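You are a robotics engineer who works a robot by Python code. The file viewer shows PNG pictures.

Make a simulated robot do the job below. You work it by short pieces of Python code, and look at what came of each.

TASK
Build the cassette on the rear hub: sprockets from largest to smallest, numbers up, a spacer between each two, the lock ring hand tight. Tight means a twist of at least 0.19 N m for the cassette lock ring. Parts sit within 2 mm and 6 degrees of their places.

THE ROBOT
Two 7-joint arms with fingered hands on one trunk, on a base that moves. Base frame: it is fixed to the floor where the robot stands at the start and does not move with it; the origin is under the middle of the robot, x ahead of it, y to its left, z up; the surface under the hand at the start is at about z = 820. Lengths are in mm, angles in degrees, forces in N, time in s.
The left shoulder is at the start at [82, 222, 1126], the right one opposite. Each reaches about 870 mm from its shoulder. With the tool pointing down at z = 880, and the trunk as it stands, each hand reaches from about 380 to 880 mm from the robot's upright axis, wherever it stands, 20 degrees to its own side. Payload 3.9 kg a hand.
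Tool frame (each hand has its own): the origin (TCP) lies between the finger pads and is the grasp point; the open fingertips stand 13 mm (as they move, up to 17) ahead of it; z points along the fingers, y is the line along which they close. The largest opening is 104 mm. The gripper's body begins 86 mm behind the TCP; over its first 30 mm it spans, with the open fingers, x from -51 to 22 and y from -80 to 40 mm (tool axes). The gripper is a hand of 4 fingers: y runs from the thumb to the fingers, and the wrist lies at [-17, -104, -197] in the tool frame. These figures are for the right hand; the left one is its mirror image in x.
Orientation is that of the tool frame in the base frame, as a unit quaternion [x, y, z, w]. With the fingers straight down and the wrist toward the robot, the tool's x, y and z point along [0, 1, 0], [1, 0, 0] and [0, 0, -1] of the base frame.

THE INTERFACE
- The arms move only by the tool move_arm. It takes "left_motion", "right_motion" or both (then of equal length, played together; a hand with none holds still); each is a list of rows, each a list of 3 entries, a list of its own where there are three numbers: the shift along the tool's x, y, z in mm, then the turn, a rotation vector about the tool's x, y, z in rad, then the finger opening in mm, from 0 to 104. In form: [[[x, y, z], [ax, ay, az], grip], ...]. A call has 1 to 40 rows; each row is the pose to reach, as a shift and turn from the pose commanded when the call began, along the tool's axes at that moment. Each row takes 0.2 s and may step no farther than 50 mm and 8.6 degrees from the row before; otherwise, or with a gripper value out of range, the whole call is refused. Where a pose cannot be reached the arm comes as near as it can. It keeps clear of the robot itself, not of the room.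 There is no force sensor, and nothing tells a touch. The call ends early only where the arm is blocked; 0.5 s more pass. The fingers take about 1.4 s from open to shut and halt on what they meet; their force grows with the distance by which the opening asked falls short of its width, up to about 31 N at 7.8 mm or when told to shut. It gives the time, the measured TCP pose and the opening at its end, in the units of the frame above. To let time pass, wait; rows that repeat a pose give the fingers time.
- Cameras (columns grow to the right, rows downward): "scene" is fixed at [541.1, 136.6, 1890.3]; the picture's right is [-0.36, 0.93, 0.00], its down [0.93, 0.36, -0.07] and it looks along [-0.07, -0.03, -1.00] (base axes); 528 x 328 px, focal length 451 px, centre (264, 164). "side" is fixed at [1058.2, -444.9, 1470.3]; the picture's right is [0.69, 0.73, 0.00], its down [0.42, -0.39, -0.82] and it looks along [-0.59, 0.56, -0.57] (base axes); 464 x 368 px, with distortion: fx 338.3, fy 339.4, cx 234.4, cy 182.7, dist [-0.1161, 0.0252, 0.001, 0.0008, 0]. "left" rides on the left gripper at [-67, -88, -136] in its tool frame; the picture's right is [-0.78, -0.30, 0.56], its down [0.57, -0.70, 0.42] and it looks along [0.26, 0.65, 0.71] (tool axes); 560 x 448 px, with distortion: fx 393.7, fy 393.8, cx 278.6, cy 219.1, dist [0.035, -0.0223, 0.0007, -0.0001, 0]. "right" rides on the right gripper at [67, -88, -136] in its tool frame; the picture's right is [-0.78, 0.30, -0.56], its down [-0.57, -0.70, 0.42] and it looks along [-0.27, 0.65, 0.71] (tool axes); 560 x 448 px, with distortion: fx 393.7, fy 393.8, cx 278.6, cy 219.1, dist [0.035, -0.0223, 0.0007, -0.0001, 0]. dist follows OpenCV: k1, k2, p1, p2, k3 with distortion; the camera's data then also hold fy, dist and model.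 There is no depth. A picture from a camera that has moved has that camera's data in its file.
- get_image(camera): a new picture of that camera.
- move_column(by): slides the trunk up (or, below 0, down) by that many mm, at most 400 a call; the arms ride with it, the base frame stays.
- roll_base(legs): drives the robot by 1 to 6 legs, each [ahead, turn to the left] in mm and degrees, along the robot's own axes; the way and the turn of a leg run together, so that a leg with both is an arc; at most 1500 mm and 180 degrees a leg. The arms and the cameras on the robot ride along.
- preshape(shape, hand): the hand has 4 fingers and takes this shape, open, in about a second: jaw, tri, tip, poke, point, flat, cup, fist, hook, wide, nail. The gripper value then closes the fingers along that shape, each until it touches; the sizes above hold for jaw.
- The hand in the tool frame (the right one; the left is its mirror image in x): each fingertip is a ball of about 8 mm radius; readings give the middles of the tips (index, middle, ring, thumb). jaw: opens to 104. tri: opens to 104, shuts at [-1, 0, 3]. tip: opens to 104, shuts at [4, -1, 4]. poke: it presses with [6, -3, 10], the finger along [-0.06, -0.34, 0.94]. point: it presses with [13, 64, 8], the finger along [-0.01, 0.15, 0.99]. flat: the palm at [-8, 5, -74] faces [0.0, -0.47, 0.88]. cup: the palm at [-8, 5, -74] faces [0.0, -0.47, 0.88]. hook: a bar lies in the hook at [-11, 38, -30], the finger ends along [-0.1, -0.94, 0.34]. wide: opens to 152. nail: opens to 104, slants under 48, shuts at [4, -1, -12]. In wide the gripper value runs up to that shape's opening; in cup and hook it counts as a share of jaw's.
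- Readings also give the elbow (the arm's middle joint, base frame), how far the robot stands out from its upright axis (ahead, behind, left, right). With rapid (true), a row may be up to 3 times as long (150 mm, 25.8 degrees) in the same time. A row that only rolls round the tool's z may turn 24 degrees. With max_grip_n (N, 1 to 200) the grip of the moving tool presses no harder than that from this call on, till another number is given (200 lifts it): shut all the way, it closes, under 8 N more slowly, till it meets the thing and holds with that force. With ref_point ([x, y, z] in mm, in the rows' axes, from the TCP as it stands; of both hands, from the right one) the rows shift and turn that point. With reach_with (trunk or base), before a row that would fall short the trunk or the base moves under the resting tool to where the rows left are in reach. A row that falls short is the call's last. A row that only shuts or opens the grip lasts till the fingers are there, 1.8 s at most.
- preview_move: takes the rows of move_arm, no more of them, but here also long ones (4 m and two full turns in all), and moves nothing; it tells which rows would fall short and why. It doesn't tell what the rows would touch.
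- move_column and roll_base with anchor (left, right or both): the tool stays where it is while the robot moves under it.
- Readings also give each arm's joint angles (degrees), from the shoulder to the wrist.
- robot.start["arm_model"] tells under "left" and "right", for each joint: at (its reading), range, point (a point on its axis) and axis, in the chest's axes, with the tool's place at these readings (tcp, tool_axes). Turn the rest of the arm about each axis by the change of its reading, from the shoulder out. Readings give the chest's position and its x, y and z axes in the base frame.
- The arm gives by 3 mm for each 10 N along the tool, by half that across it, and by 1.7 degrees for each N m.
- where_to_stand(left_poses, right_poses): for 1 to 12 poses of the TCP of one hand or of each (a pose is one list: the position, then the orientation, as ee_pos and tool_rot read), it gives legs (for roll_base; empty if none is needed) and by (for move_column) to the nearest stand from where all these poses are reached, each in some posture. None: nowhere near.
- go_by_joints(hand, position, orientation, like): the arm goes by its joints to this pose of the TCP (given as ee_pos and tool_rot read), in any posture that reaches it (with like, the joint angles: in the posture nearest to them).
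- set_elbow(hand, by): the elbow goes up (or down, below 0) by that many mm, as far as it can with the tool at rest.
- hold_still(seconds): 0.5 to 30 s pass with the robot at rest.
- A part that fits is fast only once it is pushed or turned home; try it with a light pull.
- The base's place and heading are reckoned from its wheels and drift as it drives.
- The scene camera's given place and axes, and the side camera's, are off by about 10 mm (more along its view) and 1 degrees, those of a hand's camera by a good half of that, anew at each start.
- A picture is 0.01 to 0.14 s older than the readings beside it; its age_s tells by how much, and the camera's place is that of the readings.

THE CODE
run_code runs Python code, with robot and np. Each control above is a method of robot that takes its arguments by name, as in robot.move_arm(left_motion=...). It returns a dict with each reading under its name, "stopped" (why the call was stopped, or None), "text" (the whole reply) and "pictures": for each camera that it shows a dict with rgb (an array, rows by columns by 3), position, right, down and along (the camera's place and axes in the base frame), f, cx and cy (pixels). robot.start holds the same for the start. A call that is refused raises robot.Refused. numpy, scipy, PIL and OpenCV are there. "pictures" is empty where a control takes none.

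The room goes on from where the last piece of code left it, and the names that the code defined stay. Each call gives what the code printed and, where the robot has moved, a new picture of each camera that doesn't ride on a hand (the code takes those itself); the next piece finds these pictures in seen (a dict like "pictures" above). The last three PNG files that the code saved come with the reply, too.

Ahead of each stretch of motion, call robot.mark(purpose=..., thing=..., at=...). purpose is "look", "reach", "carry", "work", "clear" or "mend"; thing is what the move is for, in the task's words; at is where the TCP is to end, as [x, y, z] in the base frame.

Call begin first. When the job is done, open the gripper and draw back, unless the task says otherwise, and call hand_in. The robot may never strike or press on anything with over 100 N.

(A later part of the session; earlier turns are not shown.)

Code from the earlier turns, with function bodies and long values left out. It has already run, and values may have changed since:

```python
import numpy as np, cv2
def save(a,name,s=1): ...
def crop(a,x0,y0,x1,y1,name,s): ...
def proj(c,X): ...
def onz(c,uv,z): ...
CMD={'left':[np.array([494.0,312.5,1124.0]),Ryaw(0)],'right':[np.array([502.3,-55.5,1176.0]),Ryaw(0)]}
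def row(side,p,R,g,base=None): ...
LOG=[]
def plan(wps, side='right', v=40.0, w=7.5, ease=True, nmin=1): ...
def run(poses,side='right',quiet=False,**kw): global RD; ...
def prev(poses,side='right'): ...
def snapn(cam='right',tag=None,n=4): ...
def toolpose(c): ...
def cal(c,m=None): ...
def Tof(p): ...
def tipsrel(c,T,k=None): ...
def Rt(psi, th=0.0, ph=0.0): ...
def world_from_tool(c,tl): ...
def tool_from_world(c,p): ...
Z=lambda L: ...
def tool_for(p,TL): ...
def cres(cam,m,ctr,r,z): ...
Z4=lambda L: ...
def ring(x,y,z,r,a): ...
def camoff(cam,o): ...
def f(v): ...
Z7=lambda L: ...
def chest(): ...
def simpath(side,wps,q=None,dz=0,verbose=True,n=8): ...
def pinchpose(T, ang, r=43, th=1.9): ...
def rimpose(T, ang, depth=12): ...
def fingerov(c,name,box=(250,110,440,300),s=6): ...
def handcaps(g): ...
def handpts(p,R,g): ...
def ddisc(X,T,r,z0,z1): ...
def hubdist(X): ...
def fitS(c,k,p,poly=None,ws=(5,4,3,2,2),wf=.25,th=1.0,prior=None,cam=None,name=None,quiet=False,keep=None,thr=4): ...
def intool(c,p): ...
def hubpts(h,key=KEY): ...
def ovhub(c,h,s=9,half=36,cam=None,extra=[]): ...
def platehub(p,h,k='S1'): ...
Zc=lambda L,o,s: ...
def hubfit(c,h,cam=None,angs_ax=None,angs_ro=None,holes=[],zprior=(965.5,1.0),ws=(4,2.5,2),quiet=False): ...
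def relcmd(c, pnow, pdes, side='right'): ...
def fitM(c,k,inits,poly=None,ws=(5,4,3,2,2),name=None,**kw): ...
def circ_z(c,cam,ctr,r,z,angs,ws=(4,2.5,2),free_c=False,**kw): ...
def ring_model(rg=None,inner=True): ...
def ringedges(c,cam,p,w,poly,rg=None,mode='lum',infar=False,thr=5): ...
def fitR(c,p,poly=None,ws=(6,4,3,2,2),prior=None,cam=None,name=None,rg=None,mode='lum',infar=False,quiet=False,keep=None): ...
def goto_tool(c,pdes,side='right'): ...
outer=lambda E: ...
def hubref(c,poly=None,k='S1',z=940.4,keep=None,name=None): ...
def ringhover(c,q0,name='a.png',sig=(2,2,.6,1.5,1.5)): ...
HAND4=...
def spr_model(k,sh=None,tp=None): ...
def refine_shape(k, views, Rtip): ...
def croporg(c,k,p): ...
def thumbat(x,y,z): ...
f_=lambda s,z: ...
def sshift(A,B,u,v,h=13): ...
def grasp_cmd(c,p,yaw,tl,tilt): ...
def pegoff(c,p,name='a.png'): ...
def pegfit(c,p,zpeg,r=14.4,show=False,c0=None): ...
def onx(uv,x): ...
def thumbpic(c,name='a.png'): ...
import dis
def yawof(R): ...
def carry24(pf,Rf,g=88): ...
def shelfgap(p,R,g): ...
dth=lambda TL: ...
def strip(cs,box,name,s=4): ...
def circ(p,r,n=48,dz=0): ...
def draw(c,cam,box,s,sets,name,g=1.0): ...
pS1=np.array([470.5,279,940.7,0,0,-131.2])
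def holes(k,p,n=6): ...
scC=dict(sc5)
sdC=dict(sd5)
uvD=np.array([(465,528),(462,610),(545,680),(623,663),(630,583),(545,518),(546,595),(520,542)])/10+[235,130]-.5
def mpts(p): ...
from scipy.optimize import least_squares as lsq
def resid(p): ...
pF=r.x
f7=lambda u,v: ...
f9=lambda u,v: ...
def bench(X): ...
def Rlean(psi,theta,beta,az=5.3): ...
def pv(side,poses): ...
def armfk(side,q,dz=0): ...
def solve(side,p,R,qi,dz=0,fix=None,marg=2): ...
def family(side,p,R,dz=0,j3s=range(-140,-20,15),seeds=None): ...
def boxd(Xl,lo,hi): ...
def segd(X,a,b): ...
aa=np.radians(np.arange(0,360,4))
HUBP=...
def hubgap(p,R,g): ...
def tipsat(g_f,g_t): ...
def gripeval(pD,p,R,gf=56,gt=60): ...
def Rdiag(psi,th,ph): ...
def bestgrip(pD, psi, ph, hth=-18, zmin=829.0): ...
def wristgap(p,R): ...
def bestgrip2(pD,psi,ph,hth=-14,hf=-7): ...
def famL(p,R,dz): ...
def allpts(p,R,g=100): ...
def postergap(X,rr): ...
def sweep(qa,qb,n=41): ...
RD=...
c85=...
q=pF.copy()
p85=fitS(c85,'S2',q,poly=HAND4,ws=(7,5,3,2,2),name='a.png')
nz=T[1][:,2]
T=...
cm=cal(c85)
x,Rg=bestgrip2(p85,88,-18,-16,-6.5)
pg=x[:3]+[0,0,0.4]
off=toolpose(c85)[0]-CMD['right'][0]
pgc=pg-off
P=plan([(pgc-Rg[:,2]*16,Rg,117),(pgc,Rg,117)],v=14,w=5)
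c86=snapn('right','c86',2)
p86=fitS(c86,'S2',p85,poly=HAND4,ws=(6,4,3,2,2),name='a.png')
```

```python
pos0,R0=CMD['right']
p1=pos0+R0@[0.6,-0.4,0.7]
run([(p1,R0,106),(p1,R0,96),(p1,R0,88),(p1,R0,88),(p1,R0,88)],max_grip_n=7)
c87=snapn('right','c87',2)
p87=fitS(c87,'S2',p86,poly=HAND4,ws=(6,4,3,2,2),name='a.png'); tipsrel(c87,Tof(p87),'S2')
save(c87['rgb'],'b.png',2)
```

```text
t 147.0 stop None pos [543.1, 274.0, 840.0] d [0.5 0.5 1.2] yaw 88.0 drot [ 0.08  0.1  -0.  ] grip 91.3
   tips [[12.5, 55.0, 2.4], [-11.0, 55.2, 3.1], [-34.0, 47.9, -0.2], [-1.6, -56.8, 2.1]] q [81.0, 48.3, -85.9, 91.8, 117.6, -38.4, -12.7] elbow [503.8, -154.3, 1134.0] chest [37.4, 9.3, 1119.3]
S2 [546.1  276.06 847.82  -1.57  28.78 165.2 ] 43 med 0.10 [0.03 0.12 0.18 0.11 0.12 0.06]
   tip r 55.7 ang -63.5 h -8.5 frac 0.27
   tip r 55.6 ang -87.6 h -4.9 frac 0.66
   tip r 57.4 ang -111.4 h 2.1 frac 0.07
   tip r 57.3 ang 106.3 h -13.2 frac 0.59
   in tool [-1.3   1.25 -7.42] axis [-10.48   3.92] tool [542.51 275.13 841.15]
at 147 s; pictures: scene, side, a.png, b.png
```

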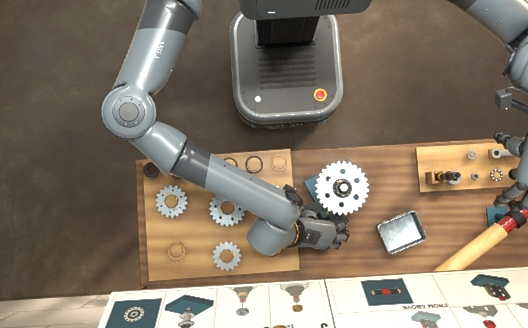

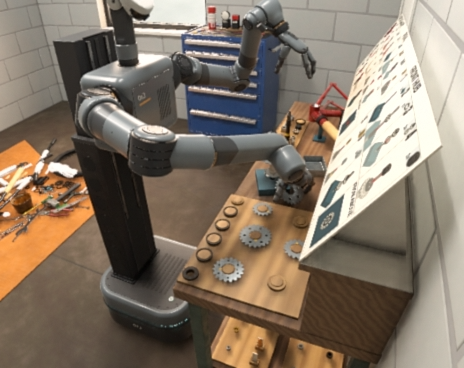

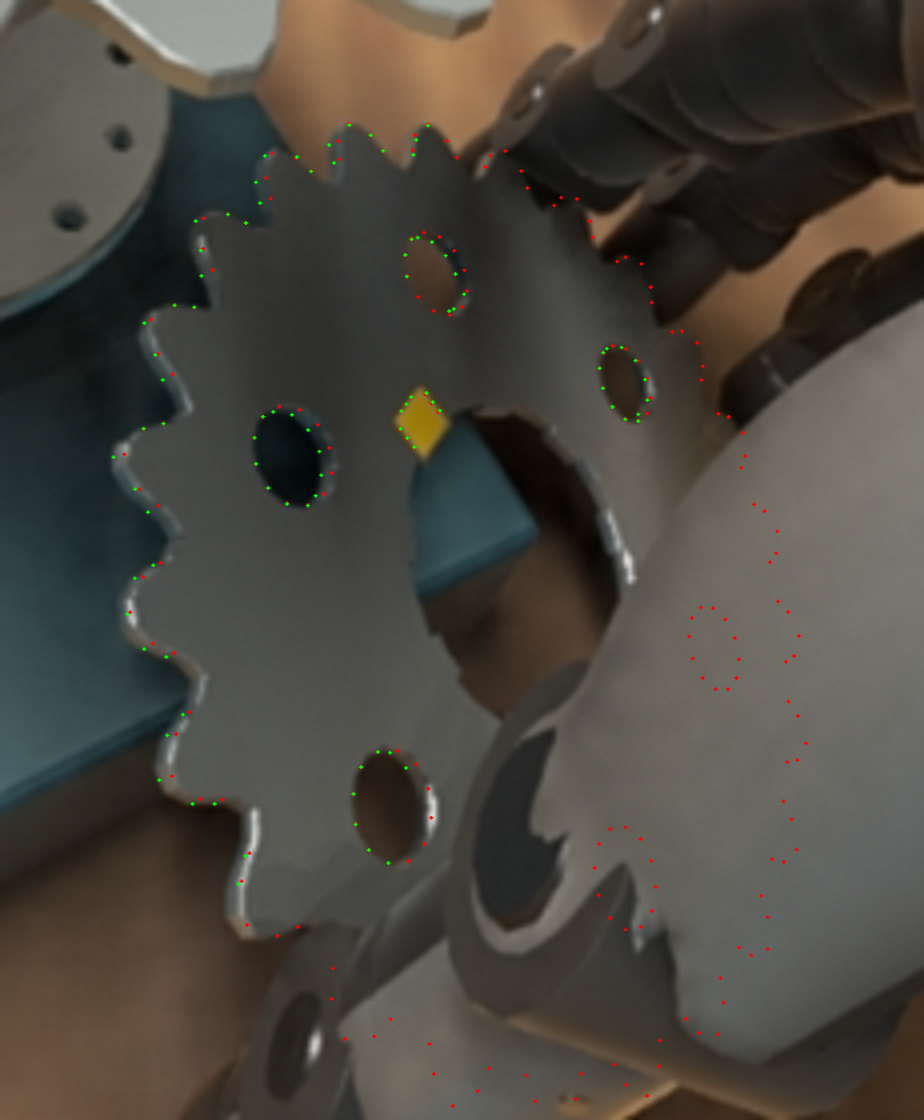

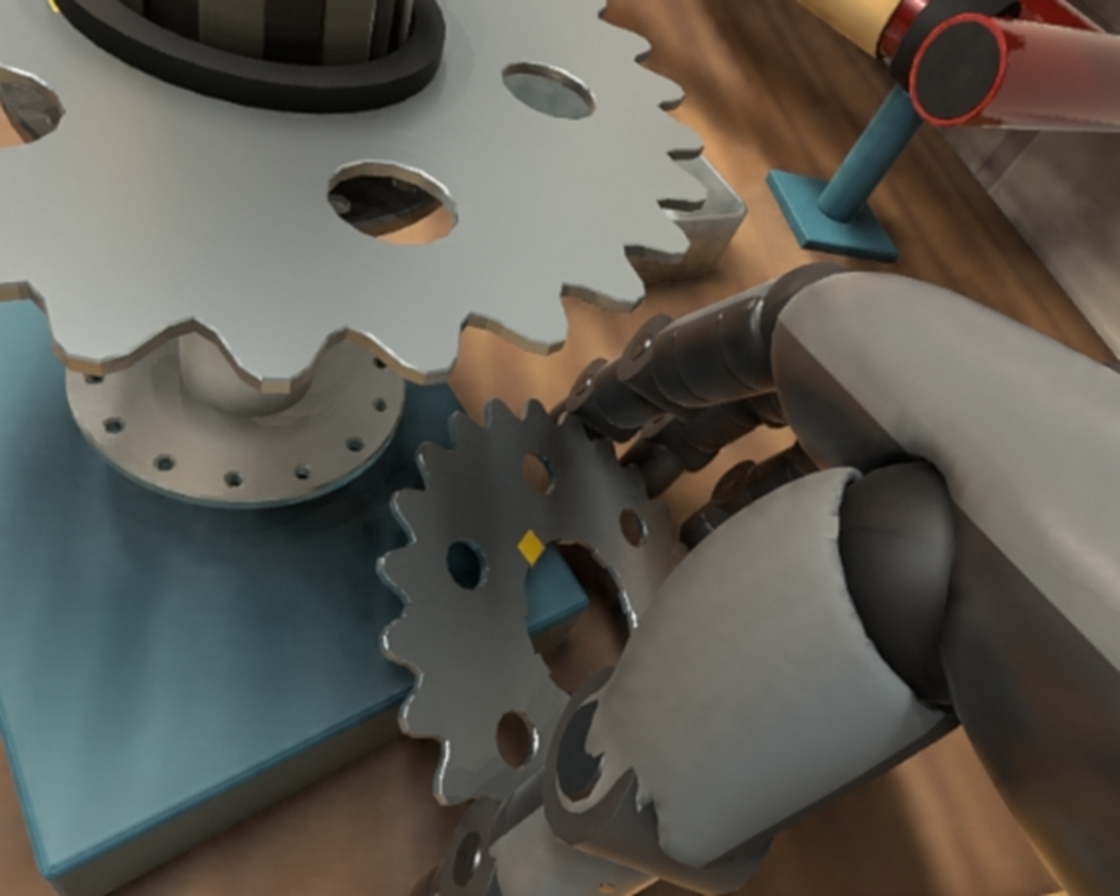

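```python
robot.mark(purpose="carry",thing="24T sprocket",at=[470.5,279,962])
pos0,R0=CMD['right']; nz=Tof(p87)[1][:,2]
run([(pos0+nz*3,R0,88),(pos0+nz*8,R0,88),(pos0+nz*14,R0,88)])
c88=snapn('right','c88',2)
TL=tool_from_world(c87,p87)
p88=fitS(c88,'S2',world_from_tool(c88,TL),poly=HAND4,ws=(7,5,3,2,2),name='a.png'); tipsrel(c88,Tof(p88),'S2')
```

```text
t 148.1 stop None pos [550.0, 273.5, 850.8] d [ 0.7 -0.4 -0.3] yaw 88.1 drot [-0.01  0.1   0.13] grip 92.3
   tips [[11.7, 56.0, 3.4], [-11.3, 55.8, 4.2], [-34.0, 47.9, -0.2], [0.1, -56.8, 1.7]] q [81.4, 48.6, -84.7, 91.1, 118.3, -40.2, -13.1] elbow [505.0, -153.7, 1136.3] chest [37.6, 9.4, 1119.3]
S2 [553.21 275.51 856.37  -1.65  27.64 165.35] 45 med 0.16 [0.04 0.13 0.19 0.12 0.13 0.07]
   tip r 56.7 ang -64.5 h -8.8 frac 0.20
   tip r 56.4 ang -87.8 h -5.8 frac 0.65
   tip r 57.4 ang -111.3 h 1.8 frac 0.08
   tip r 57.2 ang 104.1 h -13.0 frac 0.44
   in tool [-1.41  1.18 -7.15] axis [-9.47  3.95] tool [549.62 274.63 849.98]
at 148 s; pictures: scene, side, a.png
```

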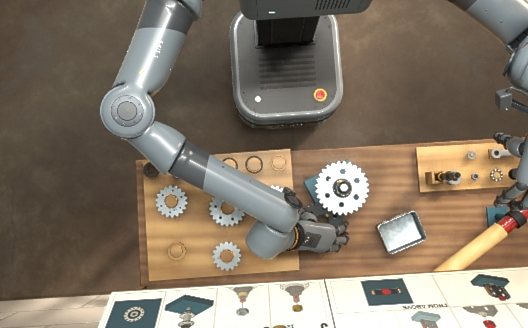

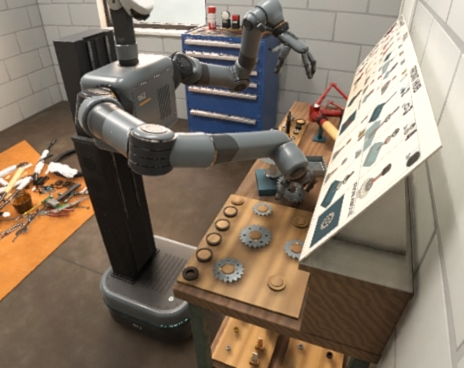

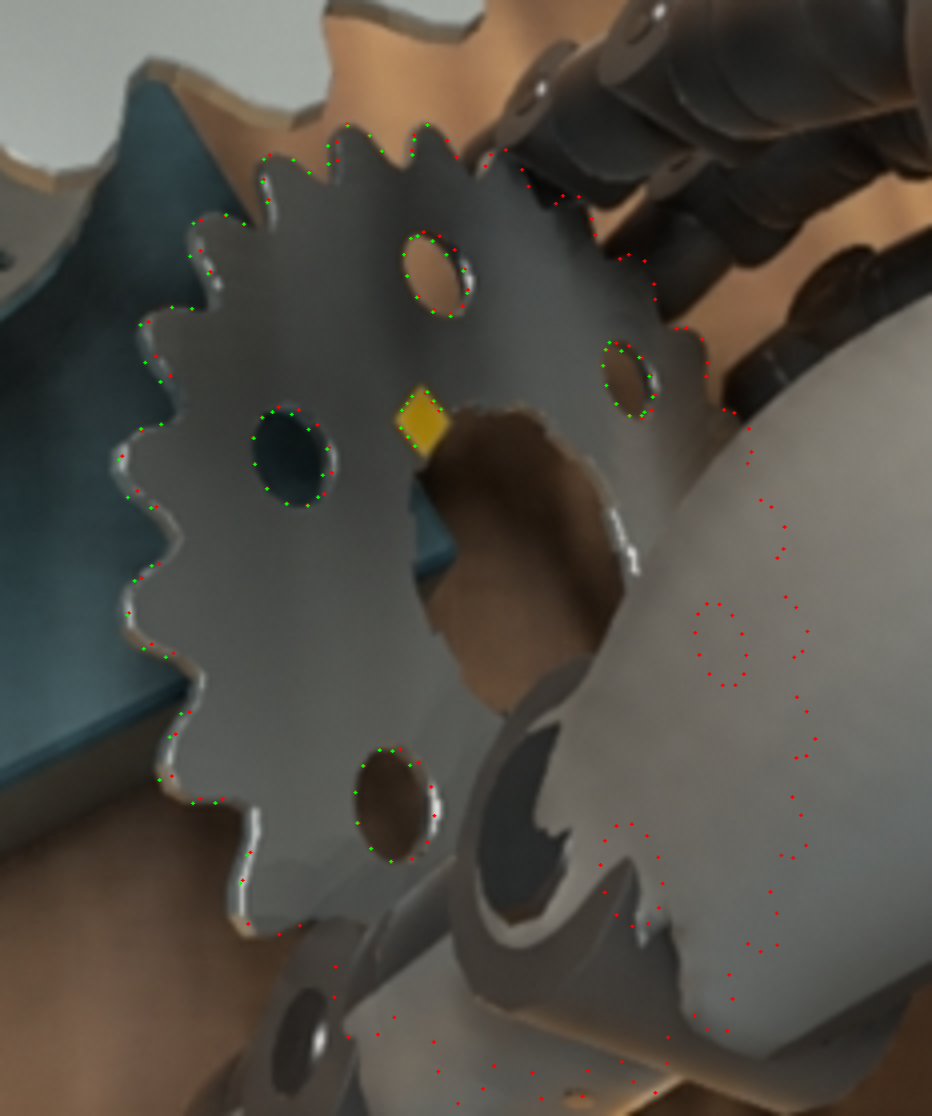

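```python
TL=tool_from_world(c88,p88)
HUBP2=np.vstack([HUBP,np.c_[470.5+8*np.cos(aa),279+8*np.sin(aa),np.full(len(aa),965.7)]])
def partgap(p,R,TL,rad):
    C=p+R@TL[0]; A=R@TL[1]; L=(HUBP2-C)@A
    r=np.hypot(L[:,0],L[:,1]); dr=np.maximum(np.maximum(r-rad,16.4-r),0); dz=np.maximum(np.maximum(L[:,2],-1.85-L[:,2]),0)
    return np.hypot(dr,dz).min()
def tipgap(p,R,tips):
    W=p+np.array(tips)@R.T
    return np.linalg.norm(HUBP2[:,None]-W[None],axis=2).min()-8
def checkpath(P,TL=None,rad=50.5,tips=None):
    o=[]
    for p,R,g in P:
        X,rr=allpts(p,R,g)
        o.append([*p,yawof(R),hubgap(p,R,g)[1:].min(),tipgap(p,R,tips if tips is not None else RD['right_fingertips']),partgap(p,R,TL,rad) if TL is not None else 0,postergap(X,rr)])
    print('   x    y    z   yaw  body tips part poster'); print(np.array(o).round(0))
D=[[574,268,880,-1,19,169],[590,246,930,0,6,183],[572,244,980,0,0,200],[520,260,991,0,0,217],[478,276,981,0,0,227],[470.5,279,969.3,0,0,229.1]]
W=[(*tool_for(np.array(d,float),TL),88) for d in D]
P=plan(W,v=30,w=6); print(len(P)); checkpath(P,TL)
pe,Re,_=W[-1]
print(prev(P+[(pe+[0,0,-12],Re,88)]))
```

```text
16
   x    y    z   yaw  body tips part poster
[[557. 272. 857.  89.  28.  52.  22.  40.]
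 [564. 270. 864.  90.  33.  56.  30.  41.]
 [571. 267. 873.  92.  39.  60.  39.  39.]
 [577. 262. 884.  94.  46.  59.  36.  39.]
 [584. 255. 897.  98.  55.  49.  27.  33.]
 [588. 247. 913. 103.  67.  37.  19.  35.]
 [589. 245. 931. 109.  81.  25.  14.  42.]
 [583. 244. 954. 116.  90.  16.  23.  46.]
 [574. 243. 971. 123.  99.  22.  37.  49.]
 [561. 246. 978. 129. 101.  24.  34.  47.]
 [542. 252. 982. 135. 102.   9.  24.  50.]
 [523. 259. 984. 140. 103.   9.  23.  53.]
 [505. 265. 982. 145. 101.   8.  22.  58.]
 [489. 271. 978. 149.  97.  15.  18.  63.]
 [478. 276. 973. 151.  90.  20.  13.  66.]
 [471. 279. 962. 153.  77.   8.   2.  68.]]
every row is in reach
right fingertips at the last pose, as now bent (base frame): [[416.0, 294.0, 949.0], [427.0, 314.0, 952.0], [444.0, 330.0, 959.0], [522.0, 253.0, 944.0]]
at 148 s; pictures: scene, side
```

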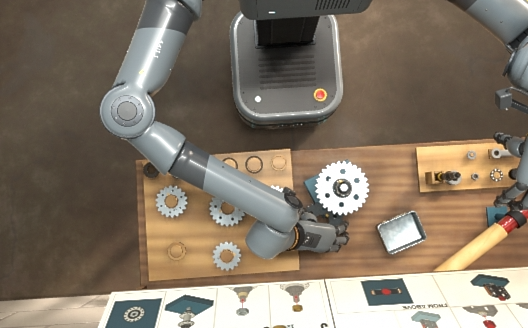

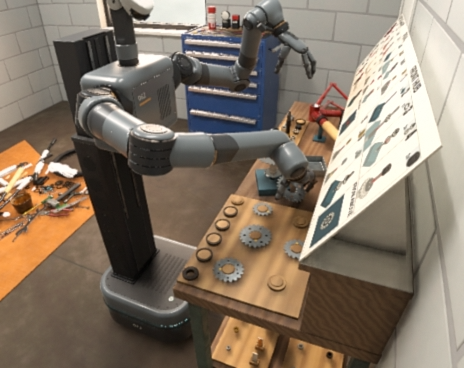

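```python
D=[[574,268,880,-1,19,169],[591,245,930,0,6,183],[573,243,983,0,0,200],[520,260,994,0,0,217],[477,276.5,982,0,0,227.5],[470.5,279,970.2,0,0,229.1]]
W=[(*tool_for(np.array(d,float),TL),88) for d in D]
P=plan(W,v=32,w=6.5); print(len(P))
run(P)
c89=snapn('right','c89',3)
p89=fitS(c89,'S2',world_from_tool(c89,TL),poly=HAND4,ws=(7,5,3,2,2),name='a.png'); tipsrel(c89,Tof(p89),'S2')
save(c89['rgb'],'b.png',2)
```

```text
15
t 151.6 stop None pos [469.9, 280.4, 962.0] d [-1.1  1.9 -0.9] yaw 153.4 drot [ 0.08 -0.13  0.15] grip 87.5
   tips [[10.9, 47.1, 5.3], [-10.6, 49.6, 3.1], [-34.6, 51.3, -0.2], [-0.7, -47.3, 3.4]] q [85.5, 46.0, -68.3, 95.3, 128.0, -67.4, -69.2] elbow [507.0, -133.0, 1158.6] chest [37.5, 9.3, 1116.2]
S2 [ 467.79  286.2   964.71    2.12    2.37 -129.99] 23 med 0.51 [0.12 0.23 0.27 0.2  0.29 0.15]
   tip r 45.0 ang -57.7 h -7.8 frac 0.65
   tip r 45.5 ang -84.6 h -2.3 frac 0.86
   tip r 55.2 ang -109.0 h 4.6 frac 0.23
   tip r 51.9 ang 99.7 h -5.6 frac 0.15
   in tool [-4.74  4.59 -0.81] axis [-8.67  0.89] tool [469.75 280.14 962.81]
at 152 s; pictures: scene, side, a.png, b.png
```

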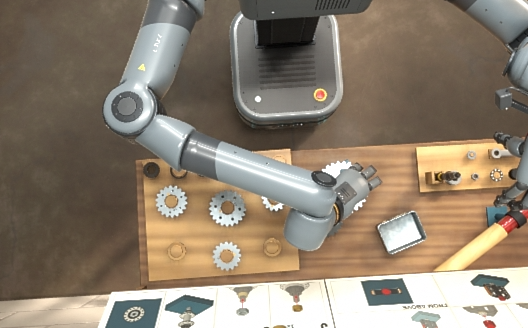

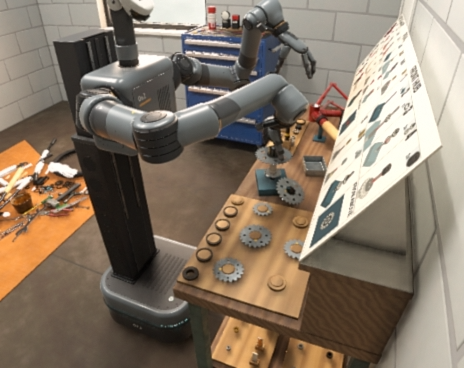

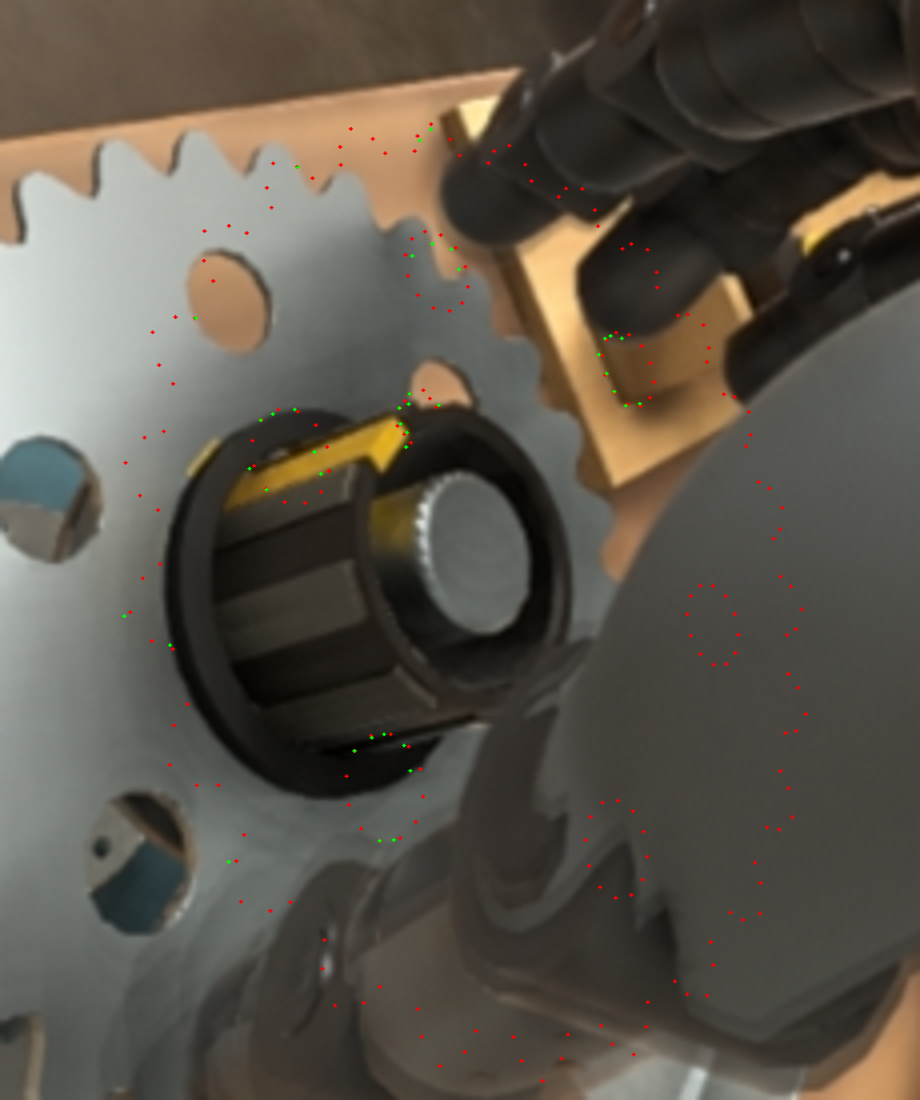

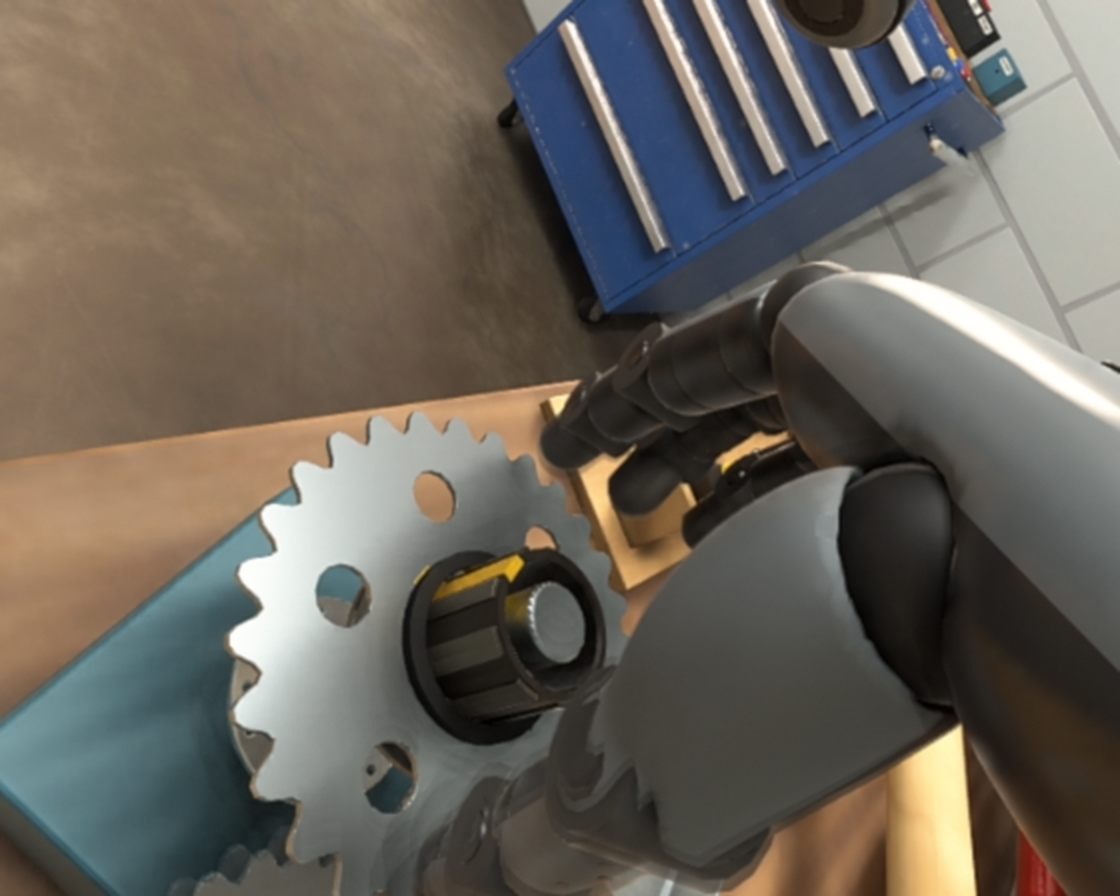

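```python
print([repr(float(g)) for p,R,g in P])
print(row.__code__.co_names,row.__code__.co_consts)
print([row('right',p,R,g)[2] for p,R,g in P])
dis.dis(run)
print(RD['text'])
sc6=snapn('scene','sc6',6); sd6=snapn('side','sd6',6)
sets=[(holes('S2',p85),'red'),(circ(p85,50.4),'red'),(circ(p85,17,24),'red')]
draw(sd6,sdC,(235,130,335,240),9,sets,'b.png',0.7)
draw(sc6,scC,(250,140,400,270),7,sets,'a.png',0.7)
```

```text
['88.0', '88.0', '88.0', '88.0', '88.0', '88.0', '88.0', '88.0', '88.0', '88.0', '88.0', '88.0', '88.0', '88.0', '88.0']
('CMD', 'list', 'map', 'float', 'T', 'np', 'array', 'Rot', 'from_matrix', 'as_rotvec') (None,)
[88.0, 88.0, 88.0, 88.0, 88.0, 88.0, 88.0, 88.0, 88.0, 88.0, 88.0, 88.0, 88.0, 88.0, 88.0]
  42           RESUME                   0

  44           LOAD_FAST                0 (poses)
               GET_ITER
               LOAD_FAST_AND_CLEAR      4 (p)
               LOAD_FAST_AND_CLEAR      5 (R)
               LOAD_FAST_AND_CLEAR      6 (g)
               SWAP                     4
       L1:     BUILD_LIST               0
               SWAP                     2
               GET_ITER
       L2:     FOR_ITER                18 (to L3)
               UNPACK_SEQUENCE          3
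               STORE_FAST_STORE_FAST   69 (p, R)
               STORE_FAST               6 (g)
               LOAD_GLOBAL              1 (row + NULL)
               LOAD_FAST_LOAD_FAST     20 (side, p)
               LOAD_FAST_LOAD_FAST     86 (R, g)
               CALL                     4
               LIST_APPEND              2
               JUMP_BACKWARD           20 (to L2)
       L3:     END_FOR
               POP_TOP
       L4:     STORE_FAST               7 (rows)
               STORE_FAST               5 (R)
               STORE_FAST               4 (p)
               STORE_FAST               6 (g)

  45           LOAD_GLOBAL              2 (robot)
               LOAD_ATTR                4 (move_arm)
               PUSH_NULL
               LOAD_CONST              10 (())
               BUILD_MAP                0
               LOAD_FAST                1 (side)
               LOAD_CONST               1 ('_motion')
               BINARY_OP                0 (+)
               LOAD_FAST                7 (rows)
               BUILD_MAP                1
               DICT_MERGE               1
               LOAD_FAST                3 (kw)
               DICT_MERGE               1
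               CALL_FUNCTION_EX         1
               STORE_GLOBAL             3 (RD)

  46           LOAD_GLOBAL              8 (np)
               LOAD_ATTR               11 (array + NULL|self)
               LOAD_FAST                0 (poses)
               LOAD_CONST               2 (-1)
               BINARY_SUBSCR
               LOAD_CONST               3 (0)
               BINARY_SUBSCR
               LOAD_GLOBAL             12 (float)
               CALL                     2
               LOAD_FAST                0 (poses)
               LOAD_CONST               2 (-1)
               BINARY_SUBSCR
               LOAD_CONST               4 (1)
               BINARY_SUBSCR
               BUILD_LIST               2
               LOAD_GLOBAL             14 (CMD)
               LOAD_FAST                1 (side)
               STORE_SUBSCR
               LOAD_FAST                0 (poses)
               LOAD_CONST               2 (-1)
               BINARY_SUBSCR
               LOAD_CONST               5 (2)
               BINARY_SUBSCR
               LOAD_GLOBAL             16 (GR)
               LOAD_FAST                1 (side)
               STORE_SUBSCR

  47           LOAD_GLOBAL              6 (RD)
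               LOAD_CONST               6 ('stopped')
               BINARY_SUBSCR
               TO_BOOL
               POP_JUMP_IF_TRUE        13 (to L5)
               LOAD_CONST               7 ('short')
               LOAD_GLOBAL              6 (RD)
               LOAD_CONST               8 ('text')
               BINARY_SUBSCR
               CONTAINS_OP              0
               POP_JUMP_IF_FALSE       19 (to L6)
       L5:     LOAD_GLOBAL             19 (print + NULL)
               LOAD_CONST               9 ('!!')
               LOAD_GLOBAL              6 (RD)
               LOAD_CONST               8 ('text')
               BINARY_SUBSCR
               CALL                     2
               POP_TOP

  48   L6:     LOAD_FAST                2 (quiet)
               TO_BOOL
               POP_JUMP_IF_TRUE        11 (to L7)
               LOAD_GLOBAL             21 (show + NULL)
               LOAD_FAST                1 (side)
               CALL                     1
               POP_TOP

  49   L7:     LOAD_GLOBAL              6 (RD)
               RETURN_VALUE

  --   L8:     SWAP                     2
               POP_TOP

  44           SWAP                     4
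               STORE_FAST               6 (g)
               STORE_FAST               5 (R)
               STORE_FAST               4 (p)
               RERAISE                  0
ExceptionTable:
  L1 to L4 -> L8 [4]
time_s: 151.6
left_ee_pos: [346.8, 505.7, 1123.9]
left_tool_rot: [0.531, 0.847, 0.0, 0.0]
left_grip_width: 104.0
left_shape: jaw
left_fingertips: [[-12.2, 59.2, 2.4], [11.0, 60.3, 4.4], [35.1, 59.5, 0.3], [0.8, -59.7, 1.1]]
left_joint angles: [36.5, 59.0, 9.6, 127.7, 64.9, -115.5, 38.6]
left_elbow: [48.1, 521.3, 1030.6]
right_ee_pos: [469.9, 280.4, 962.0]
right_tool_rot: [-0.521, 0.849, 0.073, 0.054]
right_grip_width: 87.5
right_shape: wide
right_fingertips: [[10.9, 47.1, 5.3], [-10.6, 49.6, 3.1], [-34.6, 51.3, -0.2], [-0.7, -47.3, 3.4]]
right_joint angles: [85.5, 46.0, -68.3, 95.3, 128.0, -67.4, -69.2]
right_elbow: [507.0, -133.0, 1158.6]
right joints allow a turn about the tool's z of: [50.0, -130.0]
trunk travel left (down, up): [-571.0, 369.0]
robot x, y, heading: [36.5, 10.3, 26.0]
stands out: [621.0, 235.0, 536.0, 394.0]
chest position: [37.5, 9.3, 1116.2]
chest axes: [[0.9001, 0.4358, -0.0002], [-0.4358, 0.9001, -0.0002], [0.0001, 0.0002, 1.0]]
at 152 s; pictures: b.png, a.png
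```

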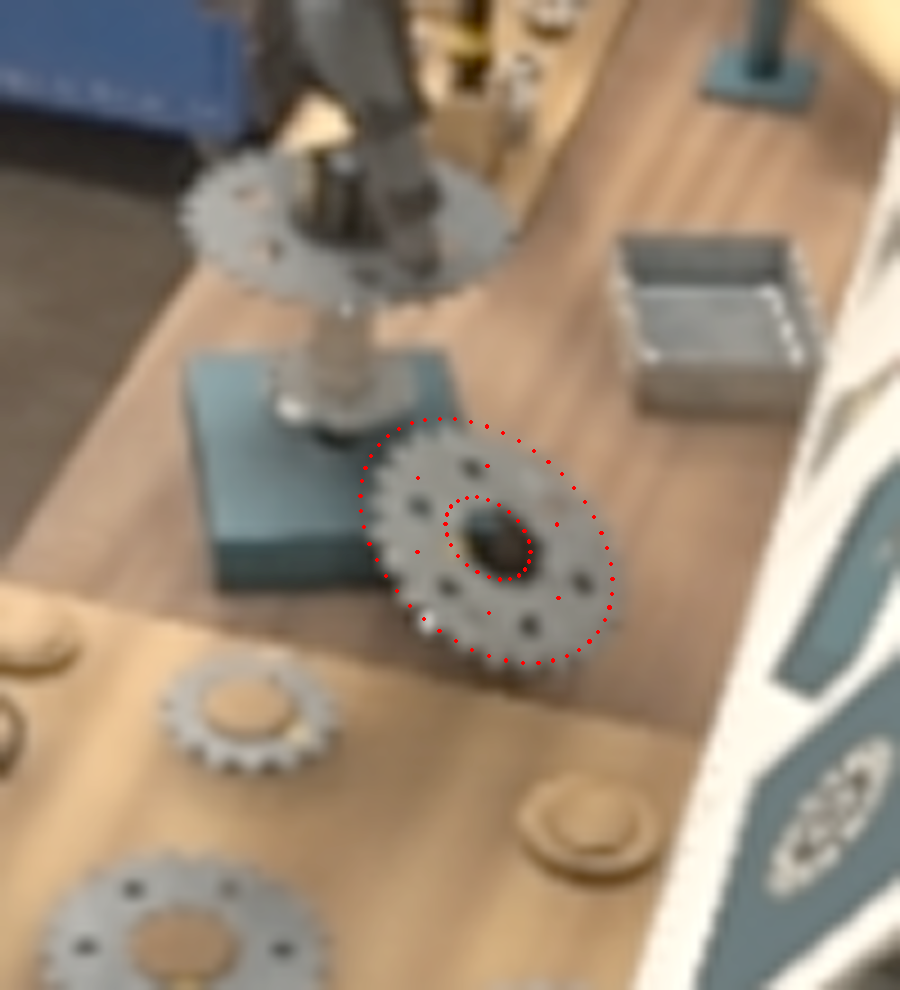

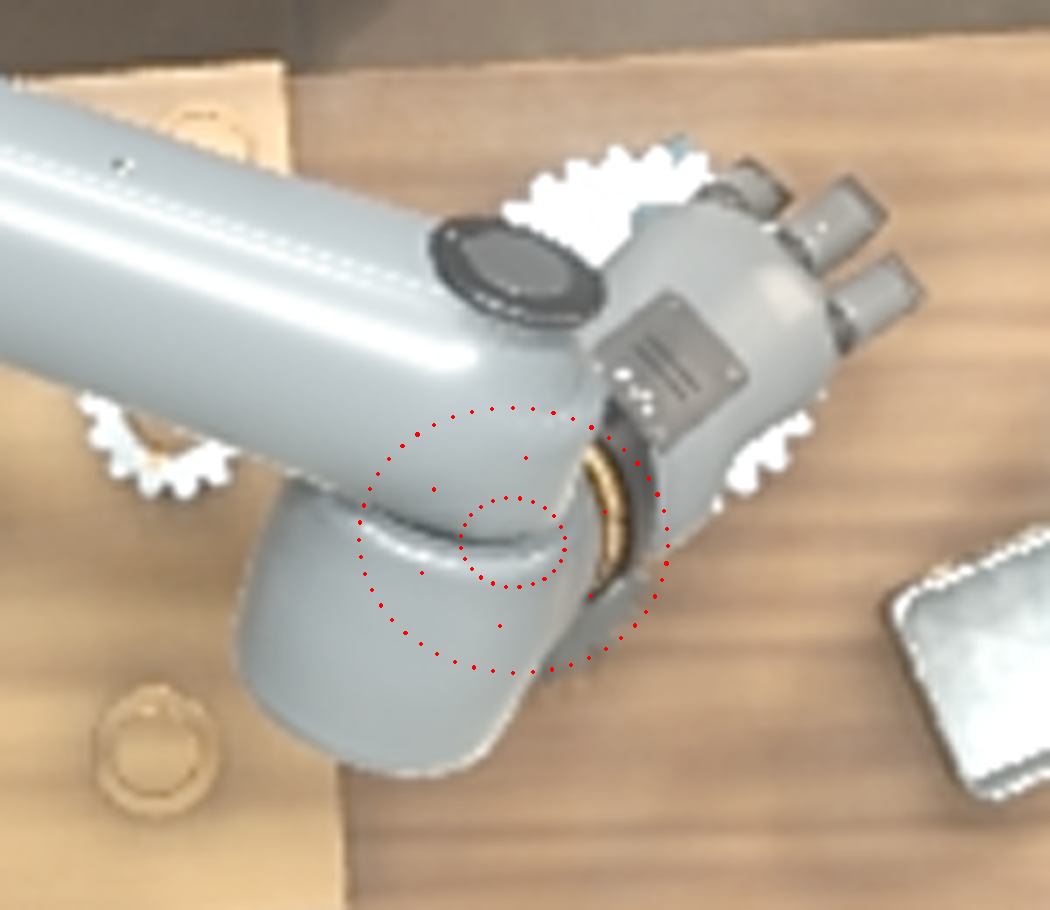

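```python
print(type(LOG[46]['cmd']), LOG[46]['cmd'] if not isinstance(LOG[46]['cmd'],dict) else LOG[46]['cmd'].keys())
import glob,os,sys
print(os.getcwd(), sorted(os.listdir('.'))[:60])
import linecache
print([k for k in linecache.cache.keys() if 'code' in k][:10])
for i in list(range(8,48))+[52,55]:
    c=LOG[i]; rd=c['rd']
    if c['cam']=='right': print(i,c['tag'],rd['time_s'],rd['right_ee_pos'],rd['right_grip_width'],rd['right_fingertips'])
```

```text
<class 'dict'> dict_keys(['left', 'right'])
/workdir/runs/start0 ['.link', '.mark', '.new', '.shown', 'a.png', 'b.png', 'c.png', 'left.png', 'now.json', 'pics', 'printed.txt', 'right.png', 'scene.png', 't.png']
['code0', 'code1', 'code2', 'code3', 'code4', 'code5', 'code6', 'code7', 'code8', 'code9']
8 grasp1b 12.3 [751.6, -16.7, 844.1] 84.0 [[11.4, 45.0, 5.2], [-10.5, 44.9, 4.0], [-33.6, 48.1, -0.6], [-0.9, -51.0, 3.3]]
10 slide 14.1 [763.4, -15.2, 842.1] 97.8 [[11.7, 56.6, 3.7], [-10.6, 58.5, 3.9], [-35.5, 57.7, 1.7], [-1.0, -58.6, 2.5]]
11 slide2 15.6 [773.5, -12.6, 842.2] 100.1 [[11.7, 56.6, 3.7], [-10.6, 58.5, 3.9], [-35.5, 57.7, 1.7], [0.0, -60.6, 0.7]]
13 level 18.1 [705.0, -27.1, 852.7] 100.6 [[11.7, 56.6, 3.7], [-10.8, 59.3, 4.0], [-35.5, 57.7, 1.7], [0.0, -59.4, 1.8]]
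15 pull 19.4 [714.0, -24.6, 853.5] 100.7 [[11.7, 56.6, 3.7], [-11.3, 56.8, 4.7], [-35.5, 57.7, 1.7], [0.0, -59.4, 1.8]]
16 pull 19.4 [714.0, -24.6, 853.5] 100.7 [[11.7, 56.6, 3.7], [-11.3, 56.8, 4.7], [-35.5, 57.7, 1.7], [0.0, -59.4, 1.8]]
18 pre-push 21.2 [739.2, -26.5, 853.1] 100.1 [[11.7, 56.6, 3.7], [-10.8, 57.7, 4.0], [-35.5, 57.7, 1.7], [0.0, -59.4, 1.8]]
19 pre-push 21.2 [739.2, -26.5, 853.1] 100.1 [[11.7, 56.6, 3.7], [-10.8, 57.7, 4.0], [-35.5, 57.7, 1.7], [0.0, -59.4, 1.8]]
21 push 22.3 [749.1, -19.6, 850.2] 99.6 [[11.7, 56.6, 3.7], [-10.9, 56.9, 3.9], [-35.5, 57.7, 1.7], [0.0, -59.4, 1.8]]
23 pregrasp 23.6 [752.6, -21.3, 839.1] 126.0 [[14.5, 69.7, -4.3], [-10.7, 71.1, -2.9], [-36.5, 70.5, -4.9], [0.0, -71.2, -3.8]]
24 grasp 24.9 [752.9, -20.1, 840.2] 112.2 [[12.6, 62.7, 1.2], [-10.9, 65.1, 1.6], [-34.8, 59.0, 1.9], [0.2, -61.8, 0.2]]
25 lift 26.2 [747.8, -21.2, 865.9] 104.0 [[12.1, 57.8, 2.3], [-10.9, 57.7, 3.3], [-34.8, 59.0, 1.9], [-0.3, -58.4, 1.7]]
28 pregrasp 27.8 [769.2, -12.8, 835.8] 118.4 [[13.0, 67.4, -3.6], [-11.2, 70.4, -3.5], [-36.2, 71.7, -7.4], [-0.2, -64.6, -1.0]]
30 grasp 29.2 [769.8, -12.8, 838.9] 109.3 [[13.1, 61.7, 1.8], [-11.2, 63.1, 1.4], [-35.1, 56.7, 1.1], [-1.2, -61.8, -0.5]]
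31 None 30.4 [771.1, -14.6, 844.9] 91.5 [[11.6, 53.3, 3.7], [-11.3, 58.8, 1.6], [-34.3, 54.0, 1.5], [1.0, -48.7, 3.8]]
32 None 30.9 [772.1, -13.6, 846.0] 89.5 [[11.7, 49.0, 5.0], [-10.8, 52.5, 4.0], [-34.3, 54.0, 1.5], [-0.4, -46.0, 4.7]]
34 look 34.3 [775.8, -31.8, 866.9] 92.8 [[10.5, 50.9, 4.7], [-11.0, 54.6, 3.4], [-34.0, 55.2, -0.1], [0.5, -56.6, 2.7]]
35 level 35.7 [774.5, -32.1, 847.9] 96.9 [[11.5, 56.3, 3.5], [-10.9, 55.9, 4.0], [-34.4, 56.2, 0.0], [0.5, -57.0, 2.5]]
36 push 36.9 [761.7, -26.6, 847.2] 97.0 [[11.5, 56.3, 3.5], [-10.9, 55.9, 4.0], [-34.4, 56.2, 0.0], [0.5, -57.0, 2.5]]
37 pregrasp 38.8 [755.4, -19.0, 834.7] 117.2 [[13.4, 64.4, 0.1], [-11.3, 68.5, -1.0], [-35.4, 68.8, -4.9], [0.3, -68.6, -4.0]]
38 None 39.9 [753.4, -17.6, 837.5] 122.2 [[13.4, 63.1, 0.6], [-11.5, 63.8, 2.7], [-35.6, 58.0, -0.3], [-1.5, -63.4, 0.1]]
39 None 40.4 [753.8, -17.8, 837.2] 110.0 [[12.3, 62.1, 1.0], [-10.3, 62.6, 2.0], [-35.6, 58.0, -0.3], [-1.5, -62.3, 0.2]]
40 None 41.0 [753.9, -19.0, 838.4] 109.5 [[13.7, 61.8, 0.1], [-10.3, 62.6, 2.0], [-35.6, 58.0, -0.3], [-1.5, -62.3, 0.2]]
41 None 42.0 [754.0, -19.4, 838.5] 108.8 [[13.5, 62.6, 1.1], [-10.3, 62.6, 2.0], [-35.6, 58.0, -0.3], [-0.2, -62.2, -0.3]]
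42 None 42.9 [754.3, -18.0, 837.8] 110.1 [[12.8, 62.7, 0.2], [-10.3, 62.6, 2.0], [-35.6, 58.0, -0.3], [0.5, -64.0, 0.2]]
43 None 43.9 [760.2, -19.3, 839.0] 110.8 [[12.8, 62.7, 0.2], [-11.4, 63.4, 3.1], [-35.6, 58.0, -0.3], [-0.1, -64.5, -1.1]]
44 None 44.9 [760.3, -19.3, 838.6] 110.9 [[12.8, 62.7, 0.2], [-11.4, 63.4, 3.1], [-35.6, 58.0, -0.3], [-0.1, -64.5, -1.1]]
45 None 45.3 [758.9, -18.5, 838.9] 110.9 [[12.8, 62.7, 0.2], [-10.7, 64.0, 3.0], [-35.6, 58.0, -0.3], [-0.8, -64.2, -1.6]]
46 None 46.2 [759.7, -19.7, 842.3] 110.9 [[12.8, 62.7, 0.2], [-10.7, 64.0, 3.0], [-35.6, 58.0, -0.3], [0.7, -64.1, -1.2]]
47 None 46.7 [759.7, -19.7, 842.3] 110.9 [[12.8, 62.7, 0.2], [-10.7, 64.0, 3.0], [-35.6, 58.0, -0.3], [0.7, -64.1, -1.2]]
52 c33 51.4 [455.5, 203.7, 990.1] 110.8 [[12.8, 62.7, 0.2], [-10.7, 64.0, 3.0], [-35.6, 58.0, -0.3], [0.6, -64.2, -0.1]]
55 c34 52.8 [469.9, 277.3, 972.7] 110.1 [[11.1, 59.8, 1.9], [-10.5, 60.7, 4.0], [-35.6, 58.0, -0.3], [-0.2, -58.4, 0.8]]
at 152 s; pictures: none, as the robot has not moved
```

```python
uvD2=np.array([(447,587),(530,626),(581,582),(550,502),(470,467),(419,505),(497,545)])/9+[235,130]-.5
def resid2(p):
    H,C,K=mpts(p)
    b=proj(sdC,np.vstack([H,C]))[:,:2]-uvD2
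    low=circ(p,48.6,360,-1.85)[:,2].min()-821.7
    return np.r_[b.ravel(),low*0.5,(p[2]-847)*0.2]
# offset of the side camera from the earlier pose, now known from the hand camera
H,C,K=mpts(p85); dpx=(uvD[:7]-proj(sdC,np.vstack([H,C]))[:,:2]).mean(0); print(dpx); sdC['cx']+=dpx[0]; sdC['cy']+=dpx[1]
r=lsq(resid2,[549,277,847,-3,29,250.]); pF2=r.x; print(pF2.round(1),r.fun.round(1))
nz=Tof(pF2)[1][:,2]; print('tilt',np.degrees(np.arccos(nz[2])),'az',np.degrees(np.arctan2(nz[1],nz[0])))
crop(sd6['rgb'],272,172,308,208,'a.png',24)
x,Rg=bestgrip2(pF2,88,-18,-16,-6.5); pg=x[:3]; pre=pg-Rg[:,2]*34
pos0,R0=CMD['right']
W=[(pos0+[6,-3,24],R0,100),(np.array([530,256,992.]),Rt(132,4,4),112),(np.array([567,246,960.]),Rt(108,3,-4),116),(np.array([570,260,912.]),Rt(94,2,-13),116),(pre,Rg,116)]
P=plan(W,v=42,w=7.5); print(len(P)); checkpath(P,None,tips=[[12.7,63,1.3],[-11,67.7,-.5],[-35.5,67.4,-3.5],[0,-66.5,-2]])
print(prev(P)[:50])
```

```text
[ 0.29788998 -0.16449174]
[550.8 274.5 847.1  -1.8  29.3 245.7] [ 0.   0.  -0.1 -0.1 -0.2 -0.1 -0.   0.1  0.1 -0.1 -0.   0.2  0.3 -0.1  0.   0. ]
tilt 29.336381510875956 az 3.4962147521845655
14
   x    y    z   yaw  body tips part poster
[[475. 277. 983. 153.  98.  34.   0.  65.]
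 [481. 274. 988. 153. 105.  35.   0.  61.]
 [491. 270. 990. 150. 109.  28.   0.  57.]
 [506. 264. 991. 144. 111.  21.   0.  52.]
 [523. 258. 992. 136. 113.  21.   0.  48.]
 [537. 254. 991. 128. 114.  21.   0.  45.]
 [552. 250. 983. 121. 109.  25.   0.  41.]
 [563. 247. 970. 113. 103.  25.   0.  38.]
 [567. 246. 957. 107.  97.  15.   0.  38.]
 [569. 251. 941. 101.  91.  14.   0.  34.]
 [570. 257. 923.  96.  79.  25.   0.  25.]
 [570. 261. 906.  93.  67.  38.   0.  26.]
 [565. 266. 889.  90.  52.  51.   0.  32.]
 [559. 270. 871.  88.  39.  58.   0.  35.]]
every row is in reach
right fingertips at the last
at 152 s; pictures: scene, side, a.png
```

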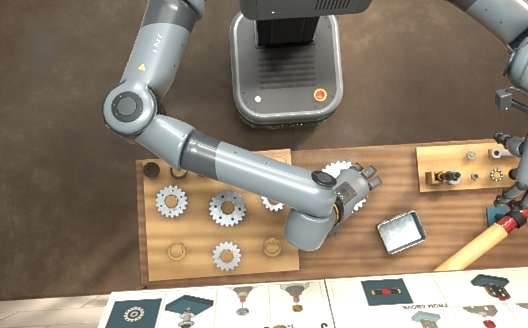

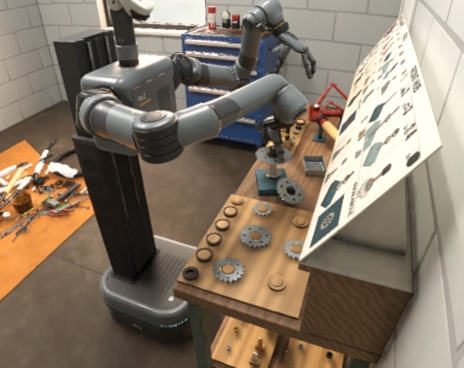

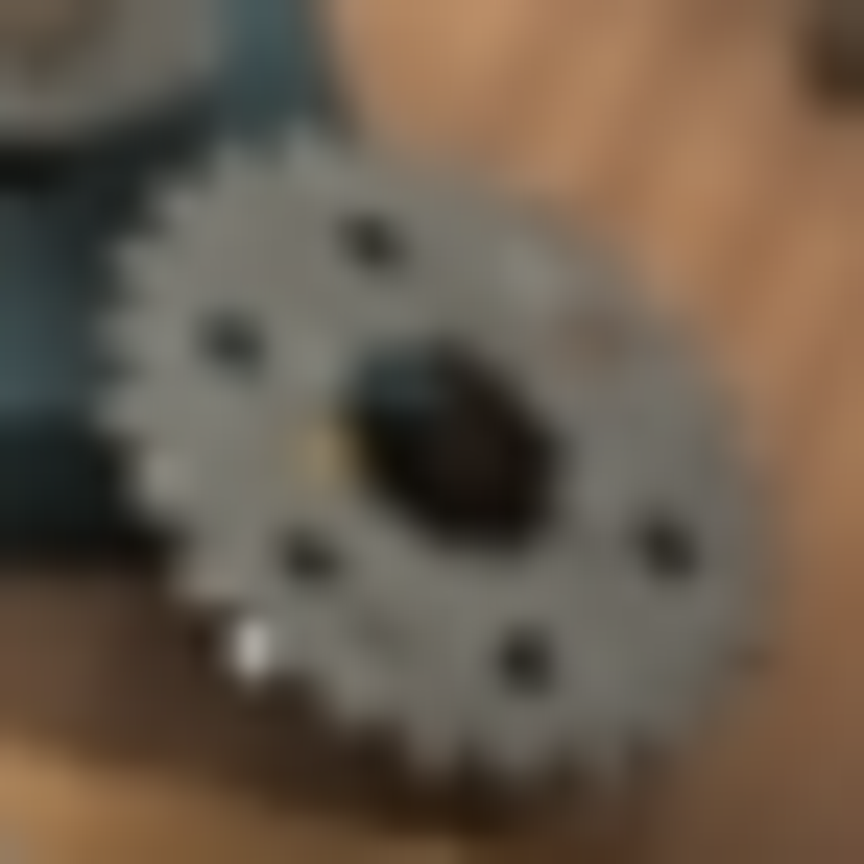

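```python
robot.mark(purpose="mend",thing="24T sprocket",at=[float(v) for v in pg.round(1)])
run(P,max_grip_n=30)
c90=snapn('right','c90',3); save(c90['rgb'],'b.png',2)
p90=fitS(c90,'S2',pF2,poly=HAND4,ws=(9,7,5,3,2,2),name='a.png')
```

```text
t 155.1 stop None pos [559.0, 269.9, 872.9] d [0.3 0.4 1.9] yaw 87.9 drot [-0.07  0.14 -0.12] grip 115.6
   tips [[13.3, 65.9, -1.1], [-10.7, 66.1, 1.0], [-35.2, 66.2, -2.6], [0.0, -65.6, -2.3]] q [82.0, 50.2, -83.6, 90.7, 121.1, -41.0, -15.4] elbow [503.0, -156.7, 1146.1] chest [38.4, 8.6, 1123.1]
S2 [551.43 277.31 846.77  -1.86  27.37 244.  ] 76 med 0.09 [0.03 0.1  0.17 0.09 0.08 0.04]
at 155 s; pictures: scene, side, b.png, a.png
```

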